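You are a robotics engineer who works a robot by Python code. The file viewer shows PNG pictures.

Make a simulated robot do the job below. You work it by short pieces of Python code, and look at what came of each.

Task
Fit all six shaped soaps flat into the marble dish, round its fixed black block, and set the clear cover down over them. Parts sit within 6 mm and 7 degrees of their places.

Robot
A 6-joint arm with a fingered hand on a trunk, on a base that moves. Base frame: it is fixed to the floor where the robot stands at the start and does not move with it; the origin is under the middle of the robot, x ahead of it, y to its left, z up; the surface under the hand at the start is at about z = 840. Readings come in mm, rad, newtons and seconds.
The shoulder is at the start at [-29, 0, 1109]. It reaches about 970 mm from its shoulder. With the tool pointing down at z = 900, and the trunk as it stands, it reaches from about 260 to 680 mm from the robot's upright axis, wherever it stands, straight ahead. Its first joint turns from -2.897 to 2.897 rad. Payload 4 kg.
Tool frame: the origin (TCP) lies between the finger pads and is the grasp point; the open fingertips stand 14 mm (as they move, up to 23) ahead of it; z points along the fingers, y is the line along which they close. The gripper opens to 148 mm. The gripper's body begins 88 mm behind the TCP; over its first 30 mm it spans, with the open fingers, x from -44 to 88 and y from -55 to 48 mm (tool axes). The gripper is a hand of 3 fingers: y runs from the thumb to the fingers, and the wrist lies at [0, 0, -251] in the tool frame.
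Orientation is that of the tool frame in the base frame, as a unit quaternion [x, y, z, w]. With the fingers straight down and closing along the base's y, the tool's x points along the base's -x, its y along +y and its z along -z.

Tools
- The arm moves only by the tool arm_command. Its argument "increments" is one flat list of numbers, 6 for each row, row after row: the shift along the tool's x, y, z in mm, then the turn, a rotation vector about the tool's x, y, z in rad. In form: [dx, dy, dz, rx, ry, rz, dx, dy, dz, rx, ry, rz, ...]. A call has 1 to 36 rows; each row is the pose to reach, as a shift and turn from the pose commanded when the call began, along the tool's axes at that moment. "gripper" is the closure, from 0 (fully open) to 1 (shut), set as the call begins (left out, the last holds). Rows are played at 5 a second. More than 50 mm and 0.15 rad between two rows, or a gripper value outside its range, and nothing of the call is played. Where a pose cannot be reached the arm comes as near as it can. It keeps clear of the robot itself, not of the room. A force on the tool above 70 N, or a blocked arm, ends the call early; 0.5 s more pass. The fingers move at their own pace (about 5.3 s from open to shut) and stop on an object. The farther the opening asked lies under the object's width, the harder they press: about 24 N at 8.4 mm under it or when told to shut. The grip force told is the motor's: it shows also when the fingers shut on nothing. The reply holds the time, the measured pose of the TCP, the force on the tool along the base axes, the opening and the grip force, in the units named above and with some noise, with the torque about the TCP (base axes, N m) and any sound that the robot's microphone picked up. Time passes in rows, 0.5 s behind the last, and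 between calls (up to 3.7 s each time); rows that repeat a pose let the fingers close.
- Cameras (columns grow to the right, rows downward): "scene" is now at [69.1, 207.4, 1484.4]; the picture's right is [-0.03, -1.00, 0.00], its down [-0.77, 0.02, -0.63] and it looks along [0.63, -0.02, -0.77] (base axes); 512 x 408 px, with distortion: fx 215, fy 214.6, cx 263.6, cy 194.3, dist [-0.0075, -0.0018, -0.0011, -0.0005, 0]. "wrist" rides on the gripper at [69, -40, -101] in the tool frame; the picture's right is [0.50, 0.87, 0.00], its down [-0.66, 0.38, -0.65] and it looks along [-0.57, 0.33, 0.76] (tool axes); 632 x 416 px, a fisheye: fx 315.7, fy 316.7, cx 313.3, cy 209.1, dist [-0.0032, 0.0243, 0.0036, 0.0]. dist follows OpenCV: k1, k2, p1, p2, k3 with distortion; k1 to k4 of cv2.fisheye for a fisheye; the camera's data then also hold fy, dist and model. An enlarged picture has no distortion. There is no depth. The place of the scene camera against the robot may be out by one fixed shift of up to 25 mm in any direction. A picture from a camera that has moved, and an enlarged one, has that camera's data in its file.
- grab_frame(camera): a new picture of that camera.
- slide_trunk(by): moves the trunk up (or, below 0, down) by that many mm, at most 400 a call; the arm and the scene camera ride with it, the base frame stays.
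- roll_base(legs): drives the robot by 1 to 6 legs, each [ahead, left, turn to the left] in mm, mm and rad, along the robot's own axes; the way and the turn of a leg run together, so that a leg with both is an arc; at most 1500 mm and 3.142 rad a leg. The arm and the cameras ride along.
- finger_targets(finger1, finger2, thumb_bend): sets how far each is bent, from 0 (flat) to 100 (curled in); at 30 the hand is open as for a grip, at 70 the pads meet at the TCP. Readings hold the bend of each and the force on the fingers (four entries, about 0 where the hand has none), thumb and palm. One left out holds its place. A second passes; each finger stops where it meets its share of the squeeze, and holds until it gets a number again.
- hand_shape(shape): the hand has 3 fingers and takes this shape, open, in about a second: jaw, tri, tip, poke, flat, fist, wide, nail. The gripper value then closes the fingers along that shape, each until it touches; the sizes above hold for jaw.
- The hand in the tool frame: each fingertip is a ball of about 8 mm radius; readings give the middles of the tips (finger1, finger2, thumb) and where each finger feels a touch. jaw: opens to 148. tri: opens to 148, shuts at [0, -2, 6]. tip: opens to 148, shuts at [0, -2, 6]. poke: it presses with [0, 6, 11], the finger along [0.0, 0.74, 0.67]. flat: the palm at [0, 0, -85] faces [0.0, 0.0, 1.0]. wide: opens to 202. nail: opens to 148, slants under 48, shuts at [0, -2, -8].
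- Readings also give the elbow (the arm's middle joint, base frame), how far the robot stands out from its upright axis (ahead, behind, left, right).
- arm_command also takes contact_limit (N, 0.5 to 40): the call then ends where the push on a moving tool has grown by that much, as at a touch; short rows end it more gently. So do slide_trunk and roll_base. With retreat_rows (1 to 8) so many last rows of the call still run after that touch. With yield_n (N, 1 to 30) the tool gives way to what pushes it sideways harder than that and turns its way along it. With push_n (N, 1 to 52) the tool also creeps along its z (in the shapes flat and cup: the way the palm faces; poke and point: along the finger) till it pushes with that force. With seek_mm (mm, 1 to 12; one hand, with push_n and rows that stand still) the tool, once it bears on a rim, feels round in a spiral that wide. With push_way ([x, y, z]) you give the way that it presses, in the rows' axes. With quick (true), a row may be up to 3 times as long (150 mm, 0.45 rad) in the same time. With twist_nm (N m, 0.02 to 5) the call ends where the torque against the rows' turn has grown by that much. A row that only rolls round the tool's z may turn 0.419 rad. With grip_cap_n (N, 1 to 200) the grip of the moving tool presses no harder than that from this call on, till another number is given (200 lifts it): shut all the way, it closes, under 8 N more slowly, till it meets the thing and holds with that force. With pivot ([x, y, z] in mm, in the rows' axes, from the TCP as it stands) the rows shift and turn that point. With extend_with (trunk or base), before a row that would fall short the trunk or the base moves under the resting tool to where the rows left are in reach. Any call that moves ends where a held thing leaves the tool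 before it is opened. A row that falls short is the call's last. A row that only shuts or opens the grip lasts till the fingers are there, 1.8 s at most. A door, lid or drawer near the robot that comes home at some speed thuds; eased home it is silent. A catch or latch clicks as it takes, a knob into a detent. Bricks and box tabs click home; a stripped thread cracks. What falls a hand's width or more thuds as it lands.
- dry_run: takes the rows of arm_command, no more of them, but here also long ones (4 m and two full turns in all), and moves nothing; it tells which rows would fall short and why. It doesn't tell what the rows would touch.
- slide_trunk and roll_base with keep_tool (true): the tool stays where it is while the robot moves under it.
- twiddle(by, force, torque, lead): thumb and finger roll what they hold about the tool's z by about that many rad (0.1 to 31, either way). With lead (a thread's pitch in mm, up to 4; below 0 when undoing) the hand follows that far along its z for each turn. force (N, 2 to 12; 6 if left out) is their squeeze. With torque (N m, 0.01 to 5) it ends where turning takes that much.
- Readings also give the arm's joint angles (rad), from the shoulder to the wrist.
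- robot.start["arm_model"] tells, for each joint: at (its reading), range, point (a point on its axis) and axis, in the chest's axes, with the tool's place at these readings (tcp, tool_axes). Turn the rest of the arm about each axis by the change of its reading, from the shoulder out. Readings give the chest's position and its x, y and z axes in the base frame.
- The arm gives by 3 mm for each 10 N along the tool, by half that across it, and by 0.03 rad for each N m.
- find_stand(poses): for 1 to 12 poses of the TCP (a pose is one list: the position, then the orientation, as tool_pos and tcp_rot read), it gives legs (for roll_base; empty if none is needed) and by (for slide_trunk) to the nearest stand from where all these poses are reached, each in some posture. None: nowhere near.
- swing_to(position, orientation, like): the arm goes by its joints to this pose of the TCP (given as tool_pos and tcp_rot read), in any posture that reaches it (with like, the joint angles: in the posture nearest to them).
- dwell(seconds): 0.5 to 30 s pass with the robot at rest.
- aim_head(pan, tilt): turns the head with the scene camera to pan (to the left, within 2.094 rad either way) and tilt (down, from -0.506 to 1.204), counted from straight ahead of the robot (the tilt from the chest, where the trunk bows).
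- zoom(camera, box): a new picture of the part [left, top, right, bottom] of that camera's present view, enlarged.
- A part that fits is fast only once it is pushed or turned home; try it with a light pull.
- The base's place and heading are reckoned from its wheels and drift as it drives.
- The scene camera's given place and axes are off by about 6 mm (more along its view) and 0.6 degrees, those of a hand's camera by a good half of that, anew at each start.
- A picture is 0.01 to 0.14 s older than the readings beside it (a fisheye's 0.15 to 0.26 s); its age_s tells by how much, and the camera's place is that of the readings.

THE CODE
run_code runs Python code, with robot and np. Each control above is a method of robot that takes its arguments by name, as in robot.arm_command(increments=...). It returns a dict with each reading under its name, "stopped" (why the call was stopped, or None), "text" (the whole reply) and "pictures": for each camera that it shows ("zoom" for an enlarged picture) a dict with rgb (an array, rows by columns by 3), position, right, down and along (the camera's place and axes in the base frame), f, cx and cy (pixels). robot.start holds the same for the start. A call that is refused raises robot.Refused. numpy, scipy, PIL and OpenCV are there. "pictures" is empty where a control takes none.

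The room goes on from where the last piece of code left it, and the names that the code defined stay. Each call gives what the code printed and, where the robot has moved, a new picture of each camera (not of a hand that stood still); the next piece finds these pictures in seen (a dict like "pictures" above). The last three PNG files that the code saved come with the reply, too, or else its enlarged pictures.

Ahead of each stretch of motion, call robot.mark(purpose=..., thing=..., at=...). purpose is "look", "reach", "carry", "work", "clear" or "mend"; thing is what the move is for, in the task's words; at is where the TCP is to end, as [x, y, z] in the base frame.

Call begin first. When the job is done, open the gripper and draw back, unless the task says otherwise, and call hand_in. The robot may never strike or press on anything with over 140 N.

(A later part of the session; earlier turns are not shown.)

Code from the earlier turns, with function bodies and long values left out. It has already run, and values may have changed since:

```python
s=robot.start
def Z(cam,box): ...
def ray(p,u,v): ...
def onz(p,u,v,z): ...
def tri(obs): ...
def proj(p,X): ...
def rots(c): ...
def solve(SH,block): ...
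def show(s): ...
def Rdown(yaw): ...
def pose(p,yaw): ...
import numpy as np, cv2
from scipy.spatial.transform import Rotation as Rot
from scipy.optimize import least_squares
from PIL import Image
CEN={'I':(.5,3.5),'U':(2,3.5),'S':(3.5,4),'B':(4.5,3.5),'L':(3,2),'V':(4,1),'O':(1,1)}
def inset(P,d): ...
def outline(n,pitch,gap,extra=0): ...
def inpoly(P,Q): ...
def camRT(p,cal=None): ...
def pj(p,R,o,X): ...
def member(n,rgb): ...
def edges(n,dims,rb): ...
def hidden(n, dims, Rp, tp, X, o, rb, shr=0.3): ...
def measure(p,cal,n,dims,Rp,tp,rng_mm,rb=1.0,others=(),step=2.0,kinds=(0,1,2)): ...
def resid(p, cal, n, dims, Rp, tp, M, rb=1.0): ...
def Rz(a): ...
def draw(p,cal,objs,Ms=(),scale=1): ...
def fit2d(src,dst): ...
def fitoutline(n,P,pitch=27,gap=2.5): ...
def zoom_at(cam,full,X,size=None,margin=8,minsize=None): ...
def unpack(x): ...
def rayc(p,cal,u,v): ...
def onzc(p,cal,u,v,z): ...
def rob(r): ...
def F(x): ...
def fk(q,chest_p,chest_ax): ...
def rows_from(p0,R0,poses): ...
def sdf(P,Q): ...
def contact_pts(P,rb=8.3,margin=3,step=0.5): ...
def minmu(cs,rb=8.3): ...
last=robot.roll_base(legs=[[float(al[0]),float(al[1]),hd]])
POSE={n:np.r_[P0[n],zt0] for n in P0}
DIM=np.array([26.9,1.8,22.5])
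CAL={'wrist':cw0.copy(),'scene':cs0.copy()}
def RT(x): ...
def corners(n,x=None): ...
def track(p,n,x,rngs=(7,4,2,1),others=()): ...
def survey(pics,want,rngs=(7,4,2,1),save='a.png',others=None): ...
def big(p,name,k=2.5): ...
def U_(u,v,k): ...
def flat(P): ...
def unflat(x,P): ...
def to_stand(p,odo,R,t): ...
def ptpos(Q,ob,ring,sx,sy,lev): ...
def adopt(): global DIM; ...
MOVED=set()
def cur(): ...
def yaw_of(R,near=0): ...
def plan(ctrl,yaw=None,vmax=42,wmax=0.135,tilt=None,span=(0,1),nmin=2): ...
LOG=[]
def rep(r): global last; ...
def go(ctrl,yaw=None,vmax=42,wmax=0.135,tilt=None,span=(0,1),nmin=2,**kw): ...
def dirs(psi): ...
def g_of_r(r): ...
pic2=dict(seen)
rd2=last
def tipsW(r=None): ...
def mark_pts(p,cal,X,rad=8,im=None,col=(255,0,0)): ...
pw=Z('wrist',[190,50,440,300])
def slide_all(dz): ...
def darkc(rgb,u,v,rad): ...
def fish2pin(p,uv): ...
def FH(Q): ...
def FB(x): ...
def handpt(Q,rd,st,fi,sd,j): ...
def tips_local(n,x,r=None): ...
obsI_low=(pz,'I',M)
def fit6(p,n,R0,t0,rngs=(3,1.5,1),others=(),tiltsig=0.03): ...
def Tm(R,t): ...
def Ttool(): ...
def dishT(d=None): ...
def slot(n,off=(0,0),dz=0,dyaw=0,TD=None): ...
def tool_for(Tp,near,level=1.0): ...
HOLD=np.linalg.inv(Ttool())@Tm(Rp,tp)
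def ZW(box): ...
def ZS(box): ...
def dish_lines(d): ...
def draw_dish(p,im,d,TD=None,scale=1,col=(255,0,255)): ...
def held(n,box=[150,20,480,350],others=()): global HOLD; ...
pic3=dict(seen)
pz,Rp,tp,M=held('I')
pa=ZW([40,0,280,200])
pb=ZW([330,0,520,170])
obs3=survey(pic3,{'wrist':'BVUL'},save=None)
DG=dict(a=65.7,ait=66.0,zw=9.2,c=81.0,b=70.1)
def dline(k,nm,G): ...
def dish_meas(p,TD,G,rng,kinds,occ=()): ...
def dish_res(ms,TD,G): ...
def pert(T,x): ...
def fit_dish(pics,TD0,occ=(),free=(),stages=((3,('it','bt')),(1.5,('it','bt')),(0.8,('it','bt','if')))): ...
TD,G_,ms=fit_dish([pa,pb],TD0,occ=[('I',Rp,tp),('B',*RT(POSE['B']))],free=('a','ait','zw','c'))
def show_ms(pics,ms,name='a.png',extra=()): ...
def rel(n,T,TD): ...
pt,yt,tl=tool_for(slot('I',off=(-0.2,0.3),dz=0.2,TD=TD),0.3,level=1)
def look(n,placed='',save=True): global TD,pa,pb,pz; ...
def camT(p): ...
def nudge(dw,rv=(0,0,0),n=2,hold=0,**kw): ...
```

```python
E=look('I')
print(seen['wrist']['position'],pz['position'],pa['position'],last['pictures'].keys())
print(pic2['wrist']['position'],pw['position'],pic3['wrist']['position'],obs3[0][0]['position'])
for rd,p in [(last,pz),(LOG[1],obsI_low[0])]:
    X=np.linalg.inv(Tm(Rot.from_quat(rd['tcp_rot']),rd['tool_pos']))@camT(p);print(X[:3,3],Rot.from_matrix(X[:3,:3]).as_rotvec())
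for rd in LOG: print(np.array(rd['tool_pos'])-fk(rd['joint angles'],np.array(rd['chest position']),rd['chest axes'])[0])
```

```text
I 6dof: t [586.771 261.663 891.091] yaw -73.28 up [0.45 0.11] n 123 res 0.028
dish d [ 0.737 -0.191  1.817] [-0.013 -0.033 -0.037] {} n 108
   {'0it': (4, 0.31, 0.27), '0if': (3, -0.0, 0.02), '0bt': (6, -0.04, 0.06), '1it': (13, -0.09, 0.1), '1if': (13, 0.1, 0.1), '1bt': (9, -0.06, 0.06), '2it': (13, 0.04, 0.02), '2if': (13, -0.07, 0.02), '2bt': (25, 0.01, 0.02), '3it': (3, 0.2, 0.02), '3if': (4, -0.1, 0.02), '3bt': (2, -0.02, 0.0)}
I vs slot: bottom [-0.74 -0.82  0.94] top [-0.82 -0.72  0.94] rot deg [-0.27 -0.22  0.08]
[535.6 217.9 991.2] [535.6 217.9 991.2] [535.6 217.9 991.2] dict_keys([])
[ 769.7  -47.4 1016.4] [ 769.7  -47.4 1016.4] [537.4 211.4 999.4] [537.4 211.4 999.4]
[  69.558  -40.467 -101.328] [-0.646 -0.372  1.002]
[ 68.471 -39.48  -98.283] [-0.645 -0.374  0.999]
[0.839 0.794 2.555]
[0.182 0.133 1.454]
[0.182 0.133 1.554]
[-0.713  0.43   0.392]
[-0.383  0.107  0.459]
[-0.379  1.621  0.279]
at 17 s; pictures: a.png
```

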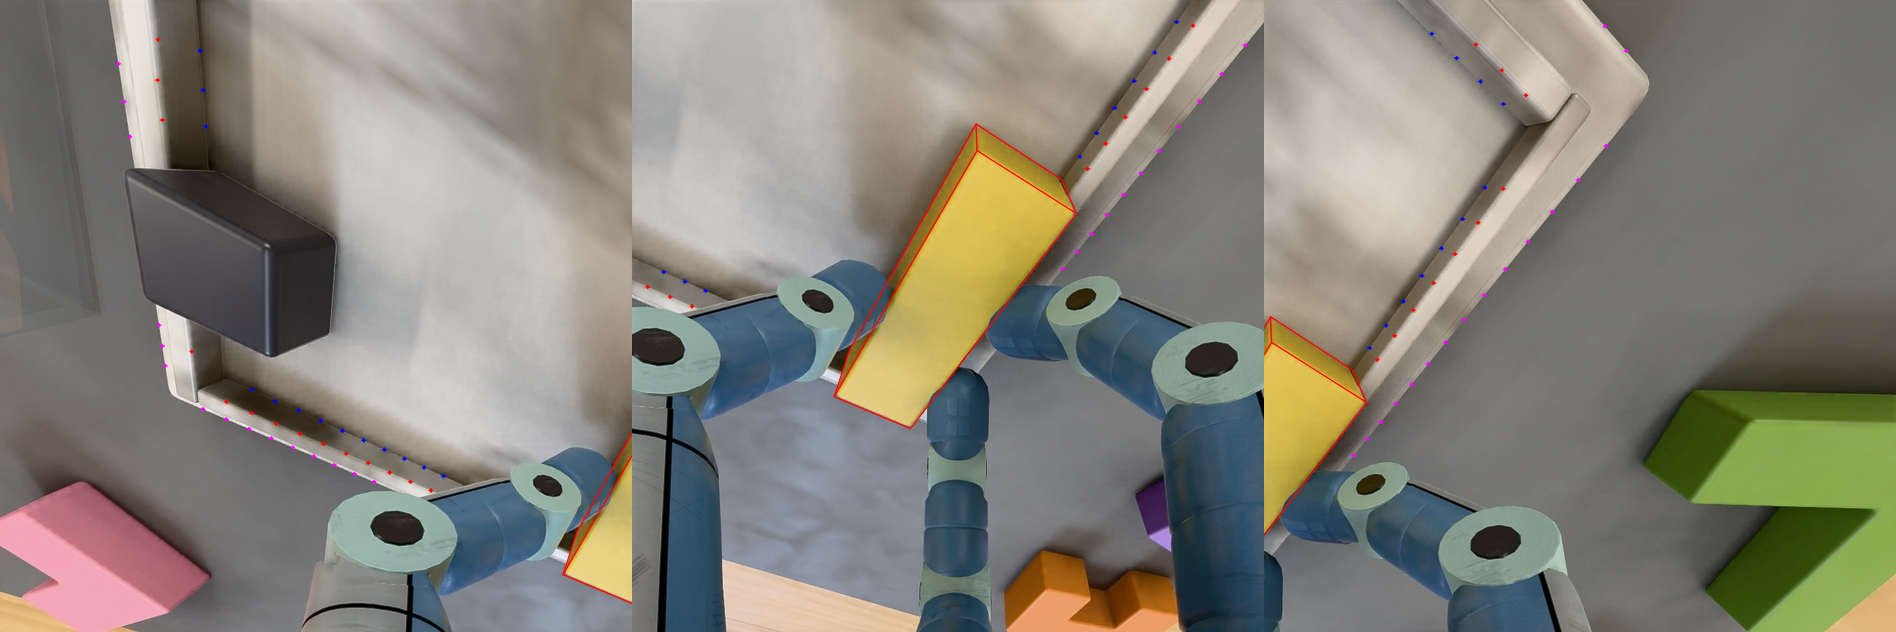

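```python
pc,_=cur()
robot.mark(purpose='clear',thing='yellow bar soap',at=(pc+[0,0,40]).tolist())
r=robot.arm_command(increments=[0]*6,gripper=g_of_r(33));rep(r)
E=look('I');print(pz['position'])
keepI=(pa,pb,pz,TD.copy())
```

```text
t 18.3 stop None pos [591.7 272.  887.4] yaw 16.68 tilt [-2.59 -0.5  -0.  ] F [0.1, -0.3, 0.1] w 50.8 grip 0.1
  bend [56.0, 56.0, 56.0] ff [0.0, 0.1, 0.0, 0.0, 0.0, 0.1] tips [[28.9, 17.8, 6.5], [-30.1, 16.6, 6.4], [0.1, -32.9, 5.5]] q [-0.091, 0.552, 0.0, 1.719, -0.086, 0.735, -1.414] chest [72.2, 76.8, 1112.8]
   {'mean force': [0.08, -0.25, 0.52], "joints allow a turn about the tool's z of": [4.363, -1.571]}
I 6dof: t [587.09  261.431 890.182] yaw -73.97 up [0.08 0.81] n 134 res 0.023
dish d [-0.908 -0.312 -0.248] [-0.065  0.008  0.028] {} n 107
   {'0it': (4, 0.33, 0.24), '0if': (3, -0.02, 0.02), '0bt': (6, -0.03, 0.08), '1it': (11, -0.06, 0.09), '1if': (12, 0.09, 0.1), '1bt': (11, -0.09, 0.09), '2it': (12, 0.03, 0.02), '2if': (12, -0.08, 0.02), '2bt': (29, 0.01, 0.02), '3it': (3, 0.14, 0.03), '3if': (3, -0.21, 0.02), '3bt': (1, -0.12, 0.0)}
I vs slot: bottom [-0.15  0.46  0.36] top [-0.5   0.5   0.35] rot deg [-0.09 -0.93 -0.65]
[535.7 217.9 990.8]
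at 18 s; pictures: scene, wrist, a.png
```

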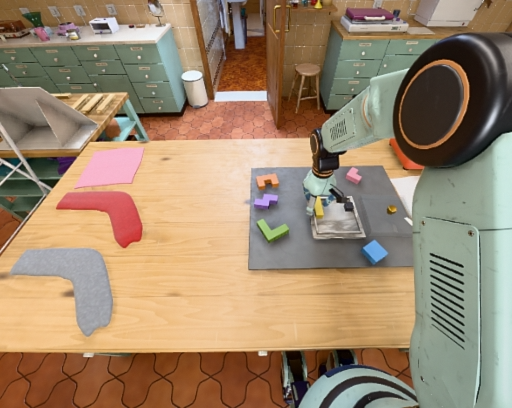

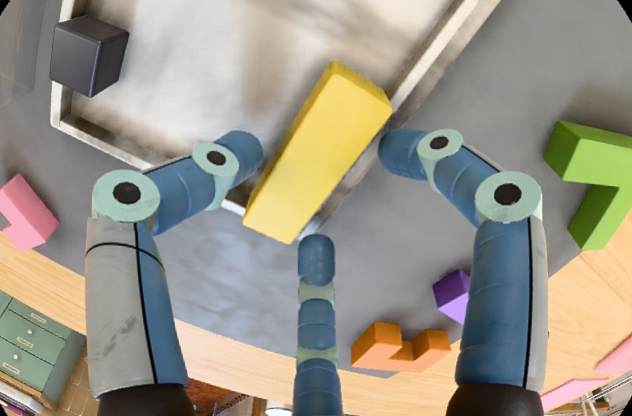

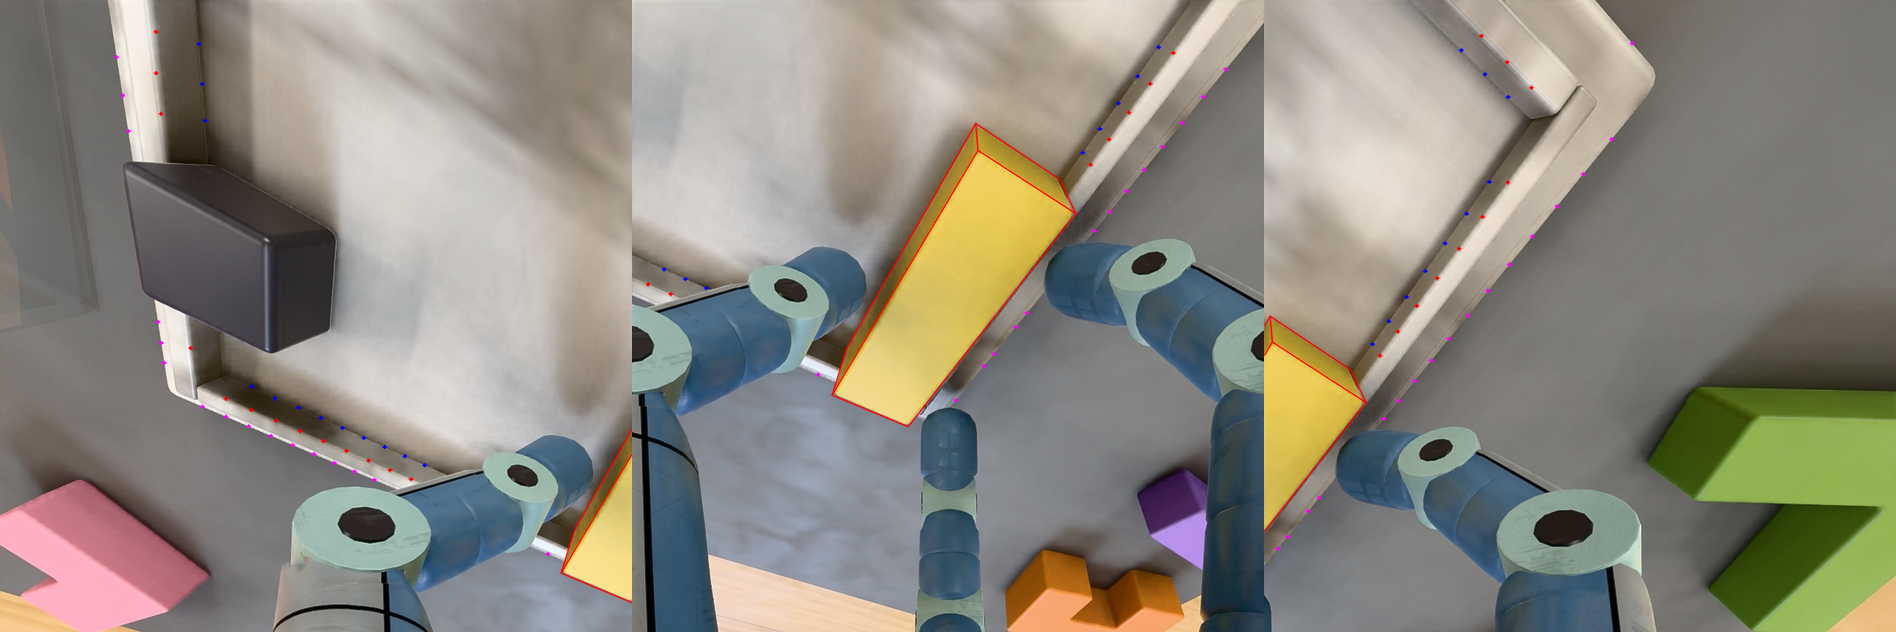

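```python
TI=Ttool()@HOLD;MI=measure(pz,CAL['wrist'],'I',DIM,TI[:3,:3],TI[:3,3],1,step=1.5)
pB=ZW([40,5,140,110]);TB=slot('B',TD=TD)
MB=measure(pB,CAL['wrist'],'B',DIM,TB[:3,:3],TB[:3,3],1.5,step=1.0)
_,_,ms=fit_dish([pa,pb,pz],TD,occ=[('I',TI[:3,:3],TI[:3,3]),('B',TB[:3,:3],TB[:3,3])],stages=((0.8,('it','bt','if')),))
def FF(x,ret=False):
    T=pert(TD,x[:6]);D=x[6:9];rb=x[9];G={**DG,'ait':x[10],'zw':x[11],'c':x[12]}
    sl=lambda n,o:T@Tm(Rz(o[2]),[(CEN[n][0]-2.5)*D[0]+o[0],(CEN[n][1]-2.5)*D[0]+o[1],D[2]])
    A=sl('I',x[13:16]);B=sl('B',[0,0,0])
    r=[dish_res(ms,T,G),resid(pz,CAL['wrist'],'I',D,A[:3,:3],A[:3,3],MI,rb),resid(pB,CAL['wrist'],'B',[D[0],x[16],D[2]],B[:3,:3],B[:3,3],MB,x[17])]
    if ret: return r
    return np.r_[rob(np.concatenate(r)/0.1),(rb-1.2)/.3,(x[17]-1.2)/.3]
sol=least_squares(FF,np.r_[np.zeros(6),DIM,1,65.8,9,81.4,0,0,0,1.5,1.2]);print(sol.x,[(len(r),np.median(np.abs(r))) for r in FF(sol.x,True)])
Image.fromarray(draw(pB,CAL['wrist'],[('B',DIM,TB[:3,:3],TB[:3,3])],[MB],scale=2)).save('a.png')
def hit_r(P,c,d,rb=7.5,r0=70):
    rs=np.arange(r0,5,-0.1);dd=sdf(P,c+rs[:,None]*d)[0];i=np.argmax(dd<rb);return rs[i] if dd[i]<rb else np.nan
P=outline('S',DIM[0],DIM[1]);print(P)
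```

```text
dish d [ 0.001  0.012 -0.011] [-0.022  0.004  0.004] {} n 104
   {'0it': (4, 0.31, 0.26), '0if': (3, 0.0, 0.0), '0bt': (6, -0.02, 0.08), '1it': (11, -0.04, 0.09), '1if': (11, 0.11, 0.1), '1bt': (11, -0.1, 0.07), '2it': (12, 0.05, 0.03), '2if': (12, -0.1, 0.02), '2bt': (27, 0.01, 0.02), '3it': (3, 0.11, 0.0), '3if': (3, -0.2, 0.02), '3bt': (1, -0.14, 0.0)}
[-0.053 -0.077 -0.073  0.002 -0.002 -0.001 25.544  1.179 22.751  1.018 65.828  8.966 81.42  -1.125  0.474 -0.011  1.203  1.404] [(104, np.float64(0.058906280137905845)), (134, np.float64(0.015342404612731064)), (34, np.float64(0.02951100935154738))]
[[-38.218 -25.231]
 [ 12.244 -25.231]
 [ 12.244   0.744]
 [ 38.218   0.744]
 [ 38.218  25.231]
 [-12.244  25.231]
 [-12.244  -0.744]
 [-38.218  -0.744]]
at 18 s; pictures: a.png
```

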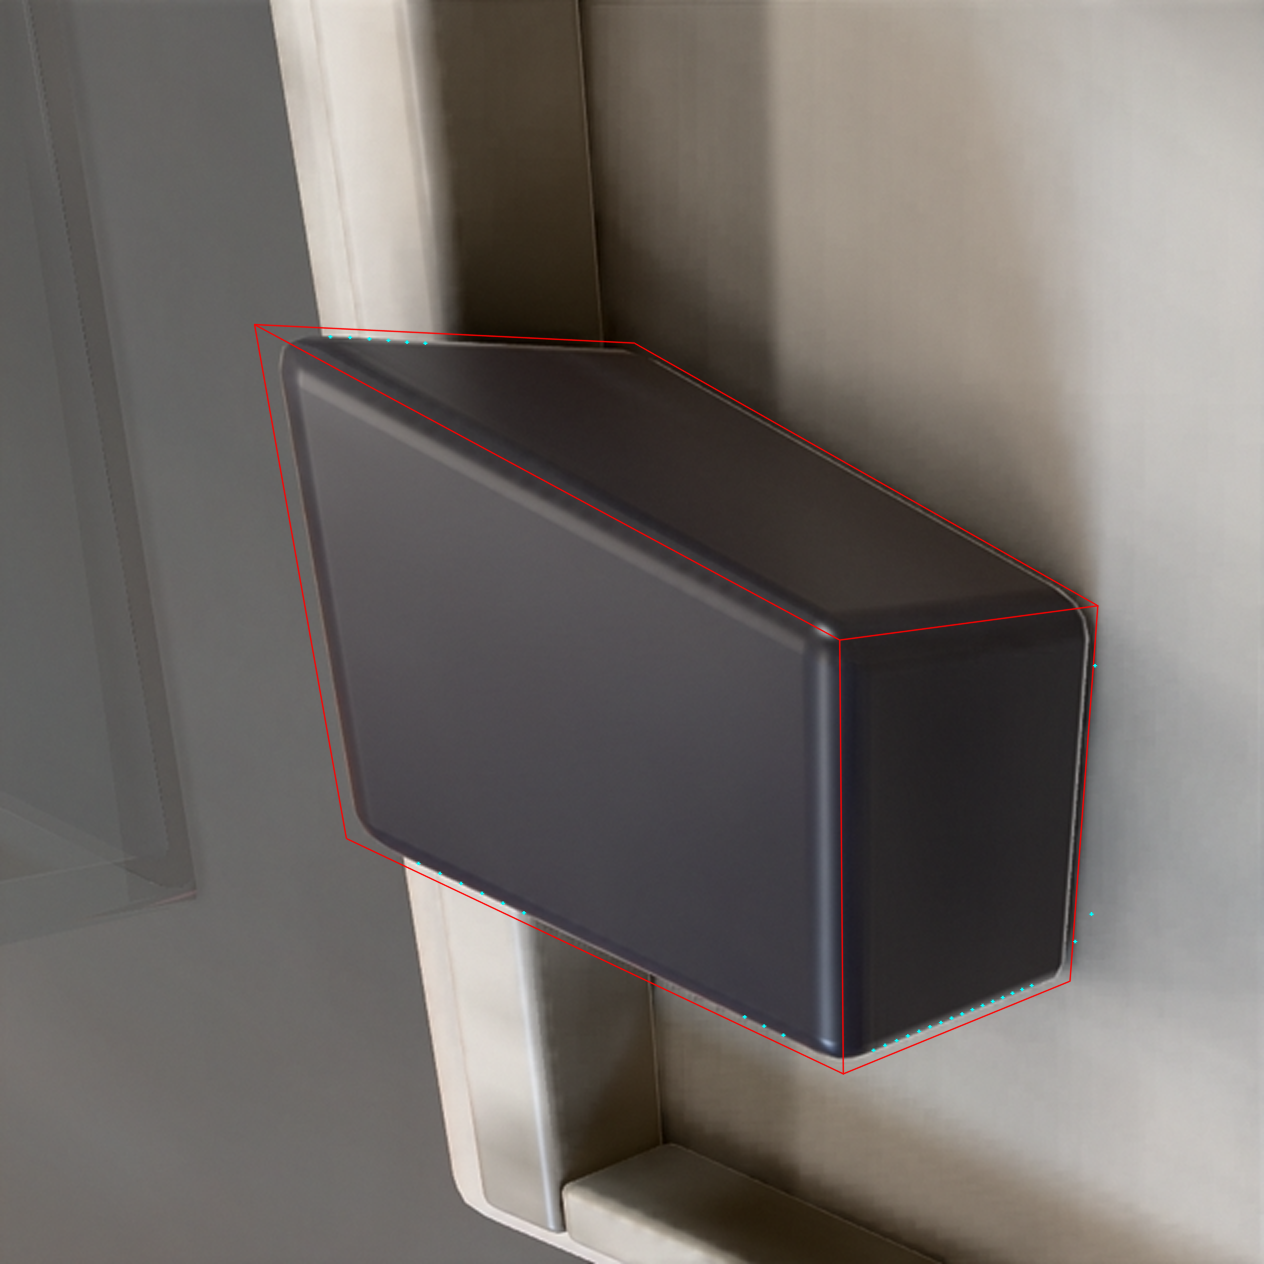

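```python
INDISH={'I':np.array([-0.4,0.55,np.radians(-0.65)])}
TDW=dishT();TDW[:3,3]=[577.3,204.0,865.6];TDW[:3,:3]=Rz(np.radians(-73.3))   # mean dish pose by the wrist camera
def sync(TDx):
    for m,o in {**INDISH,'B':np.zeros(3)}.items():
        T=slot(m,off=o[:2],dyaw=o[2],TD=TDx);POSE[m]=np.array([T[0,3],T[1,3],np.arctan2(T[1,0],T[0,0]),T[2,3]])
sync(TDW);MOVED.add('I')
def bend_of_r(r): return float(30+(81.9-r)/1.85)
GRASP={'S':(np.array([-0.8,-8.0]),np.radians(142-30))}
def grasp_pose(n,x,depth=6.0):
    c,a=GRASP[n];return np.r_[x[:2]+Rz(x[2])[:2,:2]@c,x[3]-depth+6.1],x[2]+a
c,a=GRASP['S'];print([hit_r(P,c,d) for d in dirs(a)])
pg,yg=grasp_pose('S',POSE['S']+[-1.2,0.5,0,0]);print(pg,np.degrees(yg))
def world_outline(n): return outline(n,DIM[0],DIM[1])@Rz(POSE[n][2])[:2,:2].T+POSE[n][:2]
for m in 'UV': print(m,sdf(world_outline(m),pg[:2]+dirs(yg)*(np.array([33.5,33.5,57])+7)[:,None])[0])
```

```text
[np.float64(24.900000000002564), np.float64(24.000000000002615), np.float64(50.10000000000113)]
[565.489 437.875 875.591] 28.22482645674975
U [108.769  39.779  73.408]
V [ 29.891 100.008 100.729]
at 18 s; pictures: none, as the robot has not moved
```

```python
r=robot.finger_targets(thumb_bend=bend_of_r(57));rep(r)
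robot.mark(purpose='reach',thing='purple S soap',at=pg.tolist())
pc,_=cur()
r=go([pc+[0,0,45],[*pg[:2],935],pg+[0,0,26]],yg,vmax=30,span=(0.1,0.95))
```

```text
t 19.6 stop None pos [591.7 272.  887.5] yaw 16.68 tilt [-2.59 -0.5  -0.  ] F [-0.4, -0.9, -1.1] w 50.9 grip 0.1
  bend [56.0, 56.0, 53.0] ff [0.0, 0.0, 0.0, 0.0, 0.0, 0.0] tips [[28.9, 17.8, 6.5], [-28.5, 17.3, 5.8], [0.1, -42.3, 7.0]] q [-0.091, 0.552, 0.0, 1.719, -0.086, 0.735, -1.414] chest [72.2, 76.9, 1112.8]
   {'mean force': [-0.02, -0.37, -0.01]}
t 21.9 stop None pos [565.1 437.6 900.1] yaw 28.02 tilt [-0.31  0.28  0.  ] F [-0.4, -0.5, -0.1] w 65.1 grip 0.1
  bend [56.0, 56.0, 44.0] ff [0.0, 0.1, 0.0, 0.1, 0.1, 0.0] tips [[28.9, 17.8, 6.5], [-28.5, 17.3, 5.8], [-0.6, -58.0, 5.7]] q [-0.361, 0.656, 0.0, 1.471, -0.07, 0.885, -1.361] chest [72.2, 76.9, 1112.8]
   {"joints allow a turn about the tool's z of": [4.363, -1.571]}
  rows 10 aim [565.489 437.875 901.591] 28.22
at 22 s; pictures: scene, wrist
```

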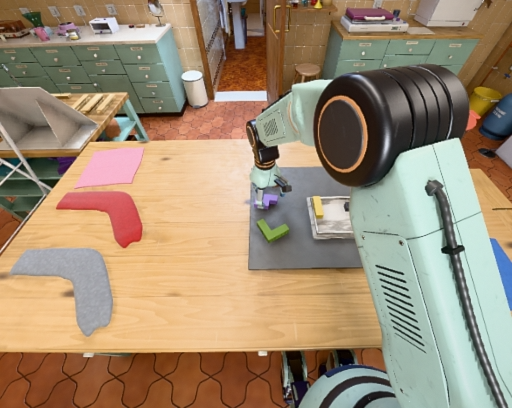

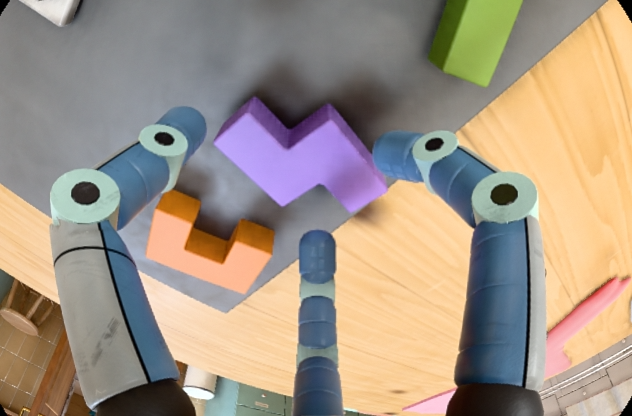

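```python
XC=Tm(Rot.from_rotvec([-0.646,-0.372,1.0003]),[68.7,-40.15,-99.6])
XS=[]
def anchor(p):
    global last
    X=np.linalg.inv(Tm(Rot.from_quat(LOG[-1]['tcp_rot']),LOG[-1]['tool_pos']))@camT(p);XS.append(np.r_[X[:3,3],Rot.from_matrix(X[:3,:3]).as_rotvec()])
    T=camT(p)@np.linalg.inv(XC);last=dict(last);last['tool_pos']=T[:3,3].tolist();last['tcp_rot']=Rot.from_matrix(T[:3,:3]).as_quat().tolist()
def held(n,box=[150,20,480,350],others=()):
    global HOLD
    p=ZW(box);anchor(p);T=Ttool()@HOLD;R,t,M=fit6(p,n,T[:3,:3],T[:3,3],others=others);HOLD=np.linalg.inv(Ttool())@Tm(R,t);return p,R,t,M
def on_mat(n,box=[150,20,480,350]):
    global HOLD
    p=ZW(box);anchor(p);x,M,e=track(p,n,POSE[n],(5,2.5,1));print(n,x,'moved',(x-POSE[n])*[1,1,57.3,1],len(M),round(e,3));POSE[n]=x
    tips_local(n,x);HOLD=np.linalg.inv(Ttool())@Tm(*RT(x))
    Image.fromarray(cv2.resize(mark_pts(p,CAL['wrist'],tipsW(),im=draw(p,CAL['wrist'],[(n,DIM,*RT(x))],[M])),None,fx=1.5,fy=1.5)).save('a.png');return x
x=on_mat('S');print(XS[-1])
pg,yg=grasp_pose('S',x);print(pg,np.degrees(yg),cur()[0])
```

```text
S [573.577 436.334  -1.465 873.11 ] moved [-1.151 -1.113 -0.154 -2.381] 127 0.049
tips in piece frame [[-5.6, -41.7, 21.3], [-26.7, 11.8, 21.5], [53.6, 14.1, 22.2]] dist [16.42  12.517 15.398]
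[  69.202  -41.946 -100.431   -0.643   -0.372    1.   ]
[565.538 436.284 873.21 ] 28.070883174810795 [565.471 435.467 900.713]
at 22 s; pictures: a.png
```

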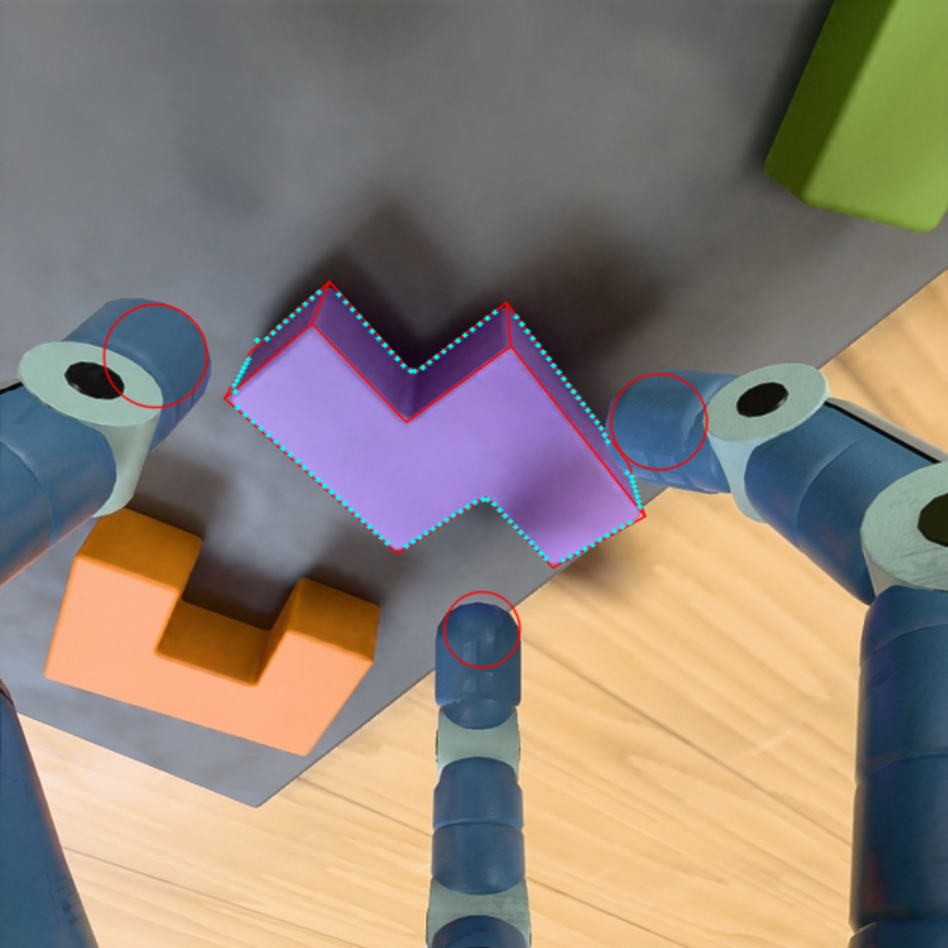

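```python
r=go([pg+[0,0,14],pg],yg,vmax=8,grip_cap_n=7,contact_limit=5)
if r['stopped'] is None:
    x=on_mat('S')
    R_,t_=RT(x);cl=((cur()[0]-t_)@R_)[:2];rr=[hit_r(P,cl,d) for d in dirs(yaw_of(cur()[1])-x[2])];print(rr)
    r=robot.finger_targets(finger1=bend_of_r(rr[0]-5),finger2=bend_of_r(rr[1]-5),thumb_bend=bend_of_r(rr[2]-5));rep(r)
```

```text
t 23.7 stop None pos [565.3 437.7 874.6] yaw 28.49 tilt [ 0.25 -0.05  0.  ] F [0.0, 0.5, 0.3] w 65.6 grip 0.1
  bend [56.0, 56.0, 44.0] ff [0.1, 0.1, 0.0, 0.0, 0.1, 0.0] tips [[28.9, 17.8, 6.5], [-28.5, 17.3, 5.8], [-0.6, -58.0, 5.7]] q [-0.358, 0.695, 0.0, 1.489, -0.066, 0.817, -1.375] chest [72.2, 76.8, 1112.8]
   {"joints allow a turn about the tool's z of": [4.363, -1.571]}
  rows 5 aim [565.538 436.284 873.21 ] 28.07
S [574.195 438.183  -1.465 875.022] moved [ 0.617  1.849 -0.01   1.912] 124 0.041
tips in piece frame [[-5.7, -41.0, -8.2], [-27.2, 12.2, -7.4], [53.1, 15.1, -7.5]] dist [15.786 12.985 14.879]
[np.float64(25.400000000002535), np.float64(24.500000000002586), np.float64(49.700000000001154)]
t 24.9 stop None pos [565.2 437.9 874.7] yaw 28.49 tilt [ 0.25 -0.05  0.  ] F [0.0, -1.2, -0.1] w 47.2 grip 2.5
  bend [60.0, 59.0, 50.0] ff [1.6, 1.5, 0.0, 0.0, 1.9, 0.0] tips [[21.9, 13.0, 7.4], [-24.0, 14.2, 7.7], [0.0, -46.4, 5.7]] q [-0.358, 0.695, 0.0, 1.489, -0.066, 0.817, -1.375] chest [72.2, 76.8, 1112.8]
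   {'mean force': [-0.02, 0.27, 0.05], 'touch': [[16.9, 10.1, 6.4], [-21.0, 8.2, 8.2], [-2.8, -39.9, 6.3]]}
at 25 s; pictures: scene, wrist, a.png
```

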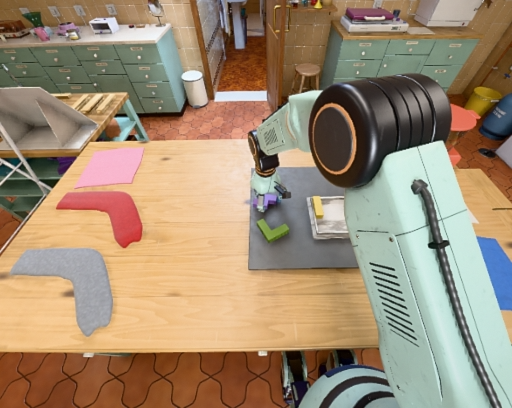

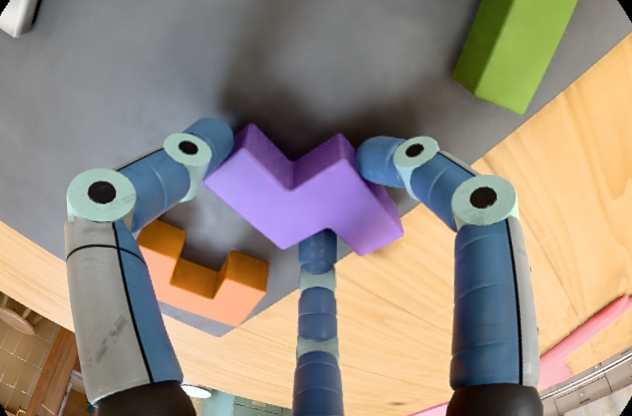

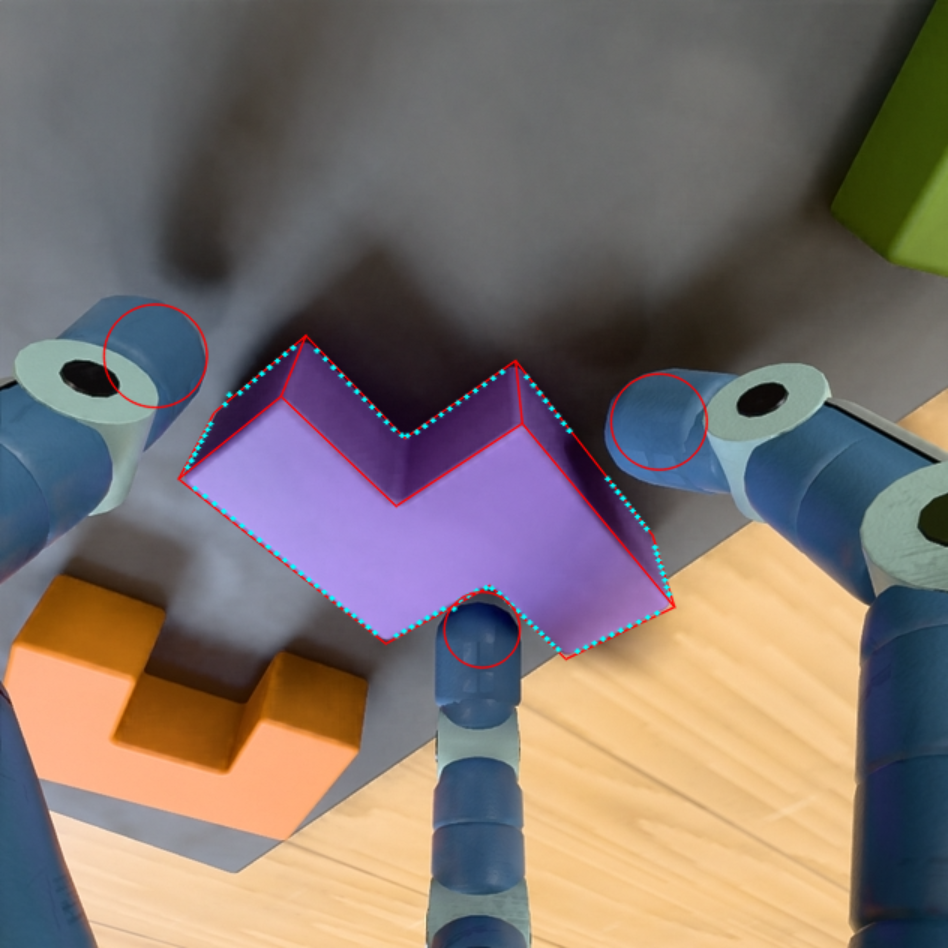

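```python
pz,Rp,tp,M=held('S');print((tipsW()-tp)@Rp)
pt,yt,tl=tool_for(slot('S',off=(0,0.3),dz=27,TD=TDW),0.6,level=1);print(pt,np.degrees(yt),np.degrees(tl))
pc,_=cur()
robot.mark(purpose='carry',thing='purple S soap',at=(pt-[0,0,26]).tolist())
r=go([pc+[0,0,62],[*pt[:2],940],pt],yt,vmax=26,tilt=tl,span=(0.12,0.92))
```

```text
S 6dof: t [573.262 441.731 875.658] yaw -84.50 up [ 0.27 -0.1 ] n 138 res 0.040
[[ -0.128 -32.11   -9.713]
 [-19.148   9.682  -9.754]
 [ 46.013  11.226  -7.759]]
[616.69  185.259 912.036] 39.673884708257866 [ 0.112 -0.331  0.   ]
t 28.5 stop None pos [614.8 185.  911.5] yaw 39.41 tilt [ 0.12 -0.32  0.  ] F [0.9, 0.6, -0.4] w 45.4 grip 4.0
  bend [62.0, 59.0, 50.0] ff [2.2, 2.0, 0.0, 0.1, 3.0, 0.0] tips [[19.7, 11.9, 5.7], [-24.0, 14.2, 7.7], [0.0, -44.2, 5.8]] q [0.108, 0.499, 0.0, 1.731, 0.024, 0.757, -2.089] chest [72.2, 76.9, 1112.8]
   {'touch': [[13.4, 10.3, 7.6], [-21.5, 8.9, 6.5], [-2.9, -39.0, 6.6]], "joints allow a turn about the tool's z of": [5.061, -0.873]}
  rows 16 aim [616.69  185.259 912.036] 39.67
at 29 s; pictures: scene, wrist, 116_zoom.png
```

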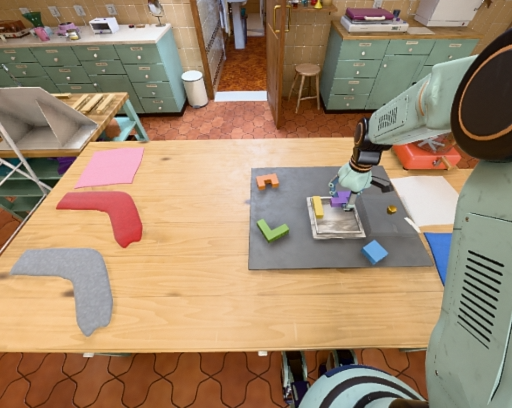

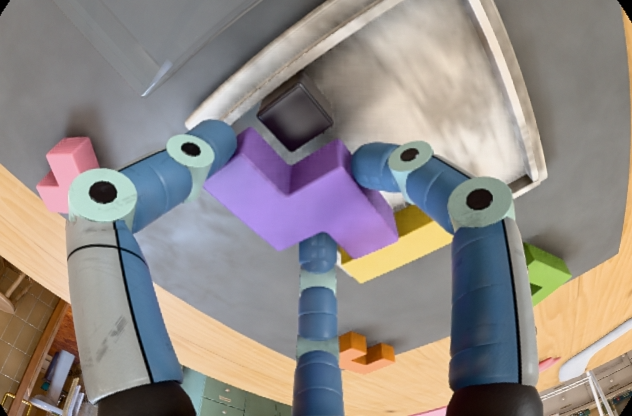

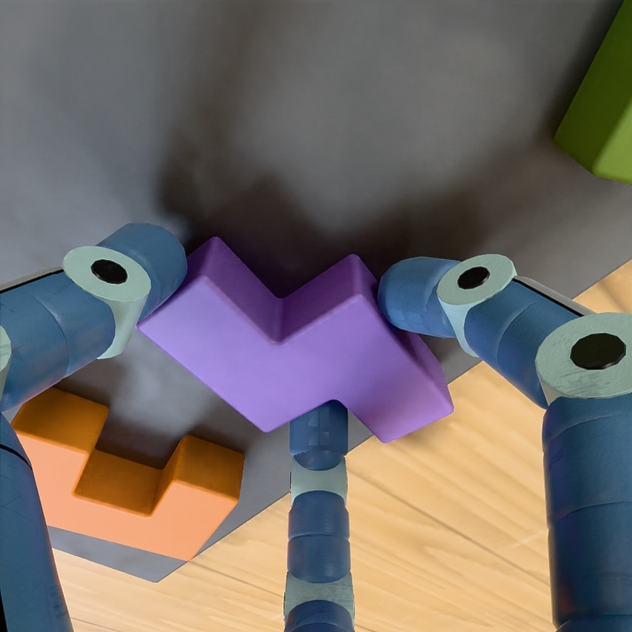

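```python
def look(n,save=True,boxes=([30,0,290,220],[330,0,590,220]),first=False,hb=[150,0,480,330]):
    global TD,pa,pb,pz
    sync(TD);placed='B'+''.join(m for m in INDISH if m!=n)
    oth=[(m,DIM,*RT(POSE[m])) for m in placed]
    pz,Rp,tp,M=held(n,box=hb,others=oth)
    ps_=[ZW(b) for b in boxes];pa,pb=ps_[:2]
    y=np.arctan2(TD[1,0],TD[0,0]);TD=Tm(Rz(y),TD[:3,3])
    TD,_,ms=fit_dish(ps_+[pz],TD,occ=[(n,Rp,tp)]+[(m,*RT(POSE[m])) for m in placed],stages=((3,('it','bt')),(1.5,('it','bt')),(0.8,('it','bt','if'))))
    sync(TD);E=rel(n,Tm(Rp,tp),TD)
    print('tips in dish',((tipsW()-TD[:3,3])@TD[:3,:3]).round(1).tolist())
    if save: show_ms([pa,pz,pb],ms,extra=[(n,DIM,Rp,tp)]+[(m,DIM,*RT(POSE[m])) for m in placed])
    return E
TD=TDW.copy();E=look('S');big(ZS([298,180,374,240]),'b.png',2)
```

```text
S 6dof: t [623.299 191.346 914.129] yaw -74.88 up [1.3  1.24] n 134 res 0.047
dish d [ 0.858 -0.48   1.884] [ 0.062  0.011 -0.172] {} n 74
   {'2it': (1, -0.6, 0.0), '2bt': (3, 0.04, 0.02), '3it': (22, 0.06, 0.09), '3if': (24, -0.07, 0.04), '3bt': (24, 0.02, 0.0)}
S vs slot: bottom [-1.18  0.25 25.08] top [-1.51  0.86 25.07] rot deg [-1.6  -0.9  -1.42]
tips in dish [[25.4, 7.4, 38.8], [6.3, 46.8, 37.0], [69.5, 47.3, 39.0]]
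at 29 s; pictures: a.png, b.png
```

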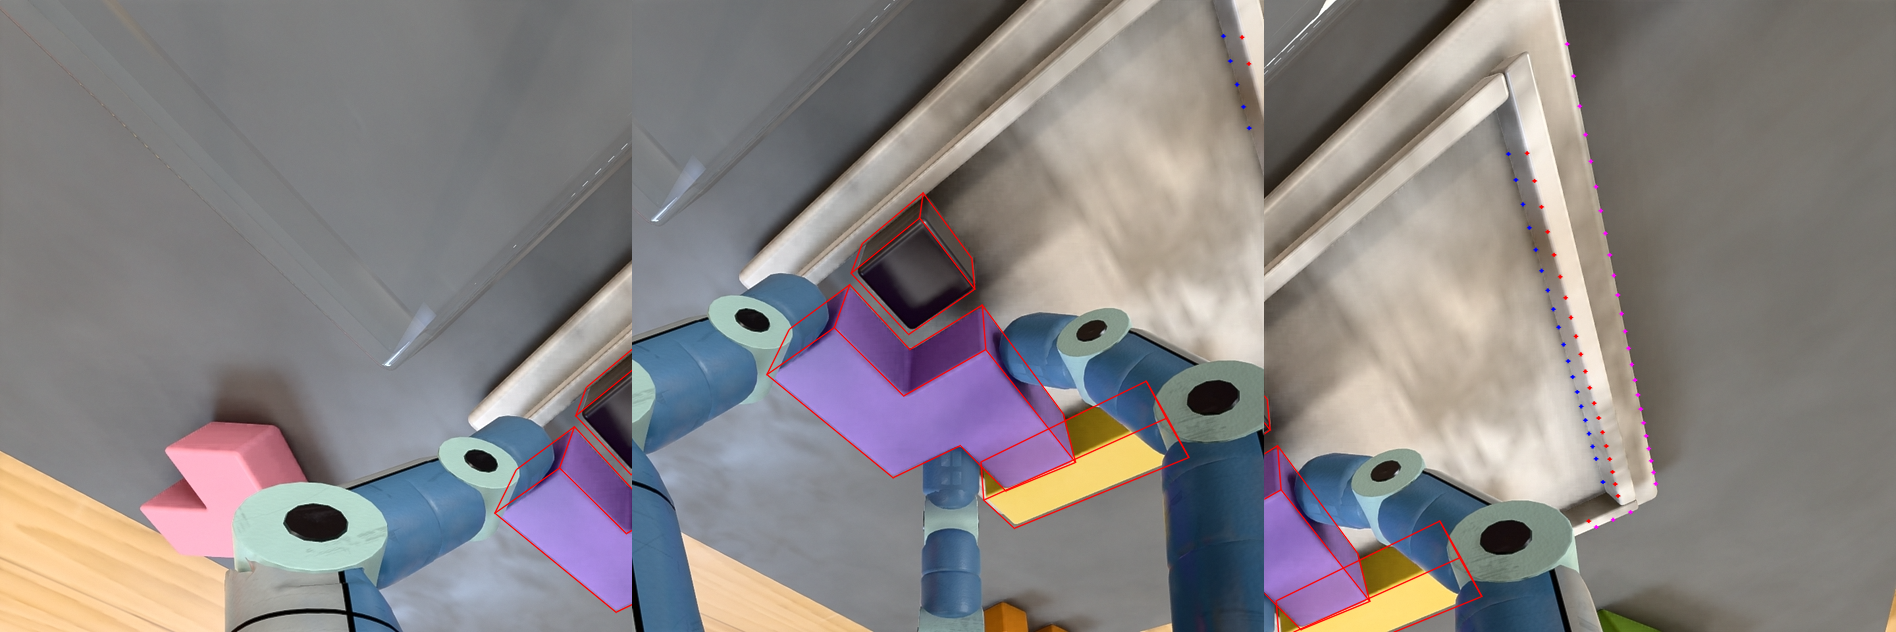

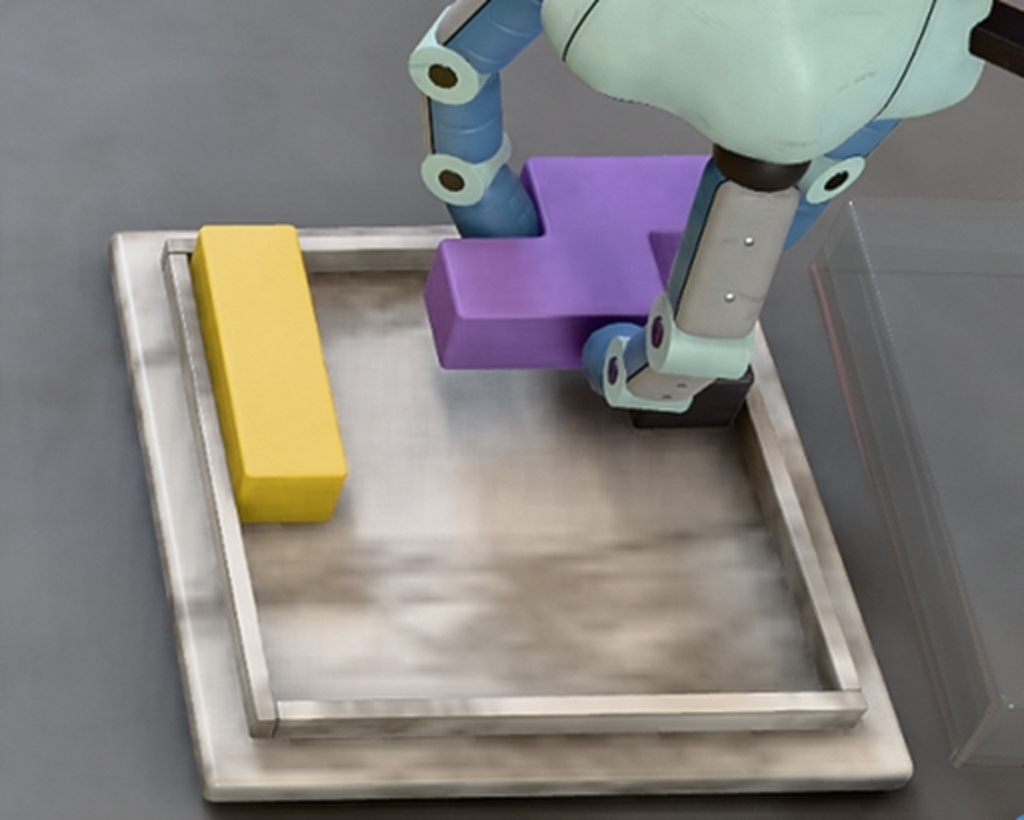

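```python
_member=member
def member(n,rgb):
    if n=='B':
        V=rgb.max(-1);lo=np.percentile(V[:max(4,len(V)//3)],50);hi=np.percentile(V[-max(4,len(V)//4):],50)
        return V<(lo+hi)/2 if hi-lo>18 and lo<120 else np.zeros(V.shape,bool)
    return _member(n,rgb)
def joint(n,pics,Tn,free_sig=0.4,stages=(1.5,0.8),update=False):
    global TD
    placed=[m for m in INDISH if m!=n];TD0=Tm(Rz(np.arctan2(TD[1,0],TD[0,0])),TD[:3,3]);x=np.zeros(6+3*len(placed))
    def objs(x):
        T=pert(TD0,x);o={'B':slot('B',TD=T)}
        for i,m in enumerate(placed):
            v=INDISH[m]+x[6+3*i:9+3*i];o[m]=slot(m,off=v[:2],dyaw=v[2],TD=T)
        return T,o
    for rng in stages:
        T,o=objs(x);al=[(m,A[:3,:3],A[:3,3]) for m,A in o.items()]+([(n,Tn[:3,:3],Tn[:3,3])] if n else [])
        ms=sum([dish_meas(p,T,DG,rng,('it','bt','if') if rng<1 else ('it','bt'),al) for p in pics],[])
        Ms=[(p,m,measure(p,CAL[p['cam']],m,DIM,A[:3,:3],A[:3,3],rng,rb=1.3 if m=='B' else 1.0,others=[(a,DIM,b,c) for a,b,c in al if a!=m],step=2.5 if m!='B' else 1.5)) for p in pics for m,A in o.items()]
        Ms=[q for q in Ms if len(q[2])>2]
        def parts(x):
            T,o=objs(x);return [dish_res(ms,T,DG)]+[resid(p,CAL[p['cam']],m,DIM,o[m][:3,:3],o[m][:3,3],M,1.3 if m=='B' else 1.0) for p,m,M in Ms]
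        sg=np.r_[3,3,2,.004,.004,.01,np.tile([free_sig,free_sig,free_sig/40],len(placed))]
        x=least_squares(lambda x:np.r_[0.5*rob(np.concatenate(parts(x))/(0.1*rng+.05)),x/sg],x,x_scale=sg).x
    TD,o=objs(x);pr=parts(x)
    print('joint d',x[:3].round(2),np.degrees(x[3:6]).round(2),'dish n',len(ms),'%.2f'%(np.median(np.abs(pr[0])) if len(ms) else 0),[(m,len(M),round(float(np.median(np.abs(r))),2)) for (p,m,M),r in zip(Ms,pr[1:])])
    new={m:INDISH[m]+x[6+3*i:9+3*i] for i,m in enumerate(placed)};print('  placed',{m:(v*[1,1,57.3]).round(2).tolist() for m,v in new.items()})
    if update: INDISH.update(new)
    ims=[]
    for p in pics:
        im=draw(p,CAL[p['cam']],[(m,DIM,A[:3,:3],A[:3,3]) for m,A in o.items()]+([(n,DIM,Tn[:3,:3],Tn[:3,3])] if n else []),[M for q,m,M in Ms if q is p])
        for m in ms:
            if m[0] is p: cv2.circle(im,tuple(np.round(m[4]*16).astype(int).tolist()),24,(0,0,255),-1,cv2.LINE_AA,4)
        ims.append(im)
    Image.fromarray(np.hstack(ims)).save('a.png');sync(TD)
    if n: return rel(n,Tn,TD)
pB=ZW([235,50,355,170])
E=joint('S',[pB,pz,pb],Ttool()@HOLD)
```

```text
joint d [-0.57  0.48 -1.16] [ 0.07  0.15 -0.04] dish n 74 0.07 [('B', 44, 0.1), ('B', 47, 0.05), ('I', 44, 0.02), ('I', 18, 0.04)]
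  placed {'I': [-0.07, 0.46, -0.4]}
S vs slot: bottom [-0.61  0.62 26.35] top [-0.96  1.18 26.34] rot deg [-1.47 -0.94 -1.38]
at 29 s; pictures: a.png
```

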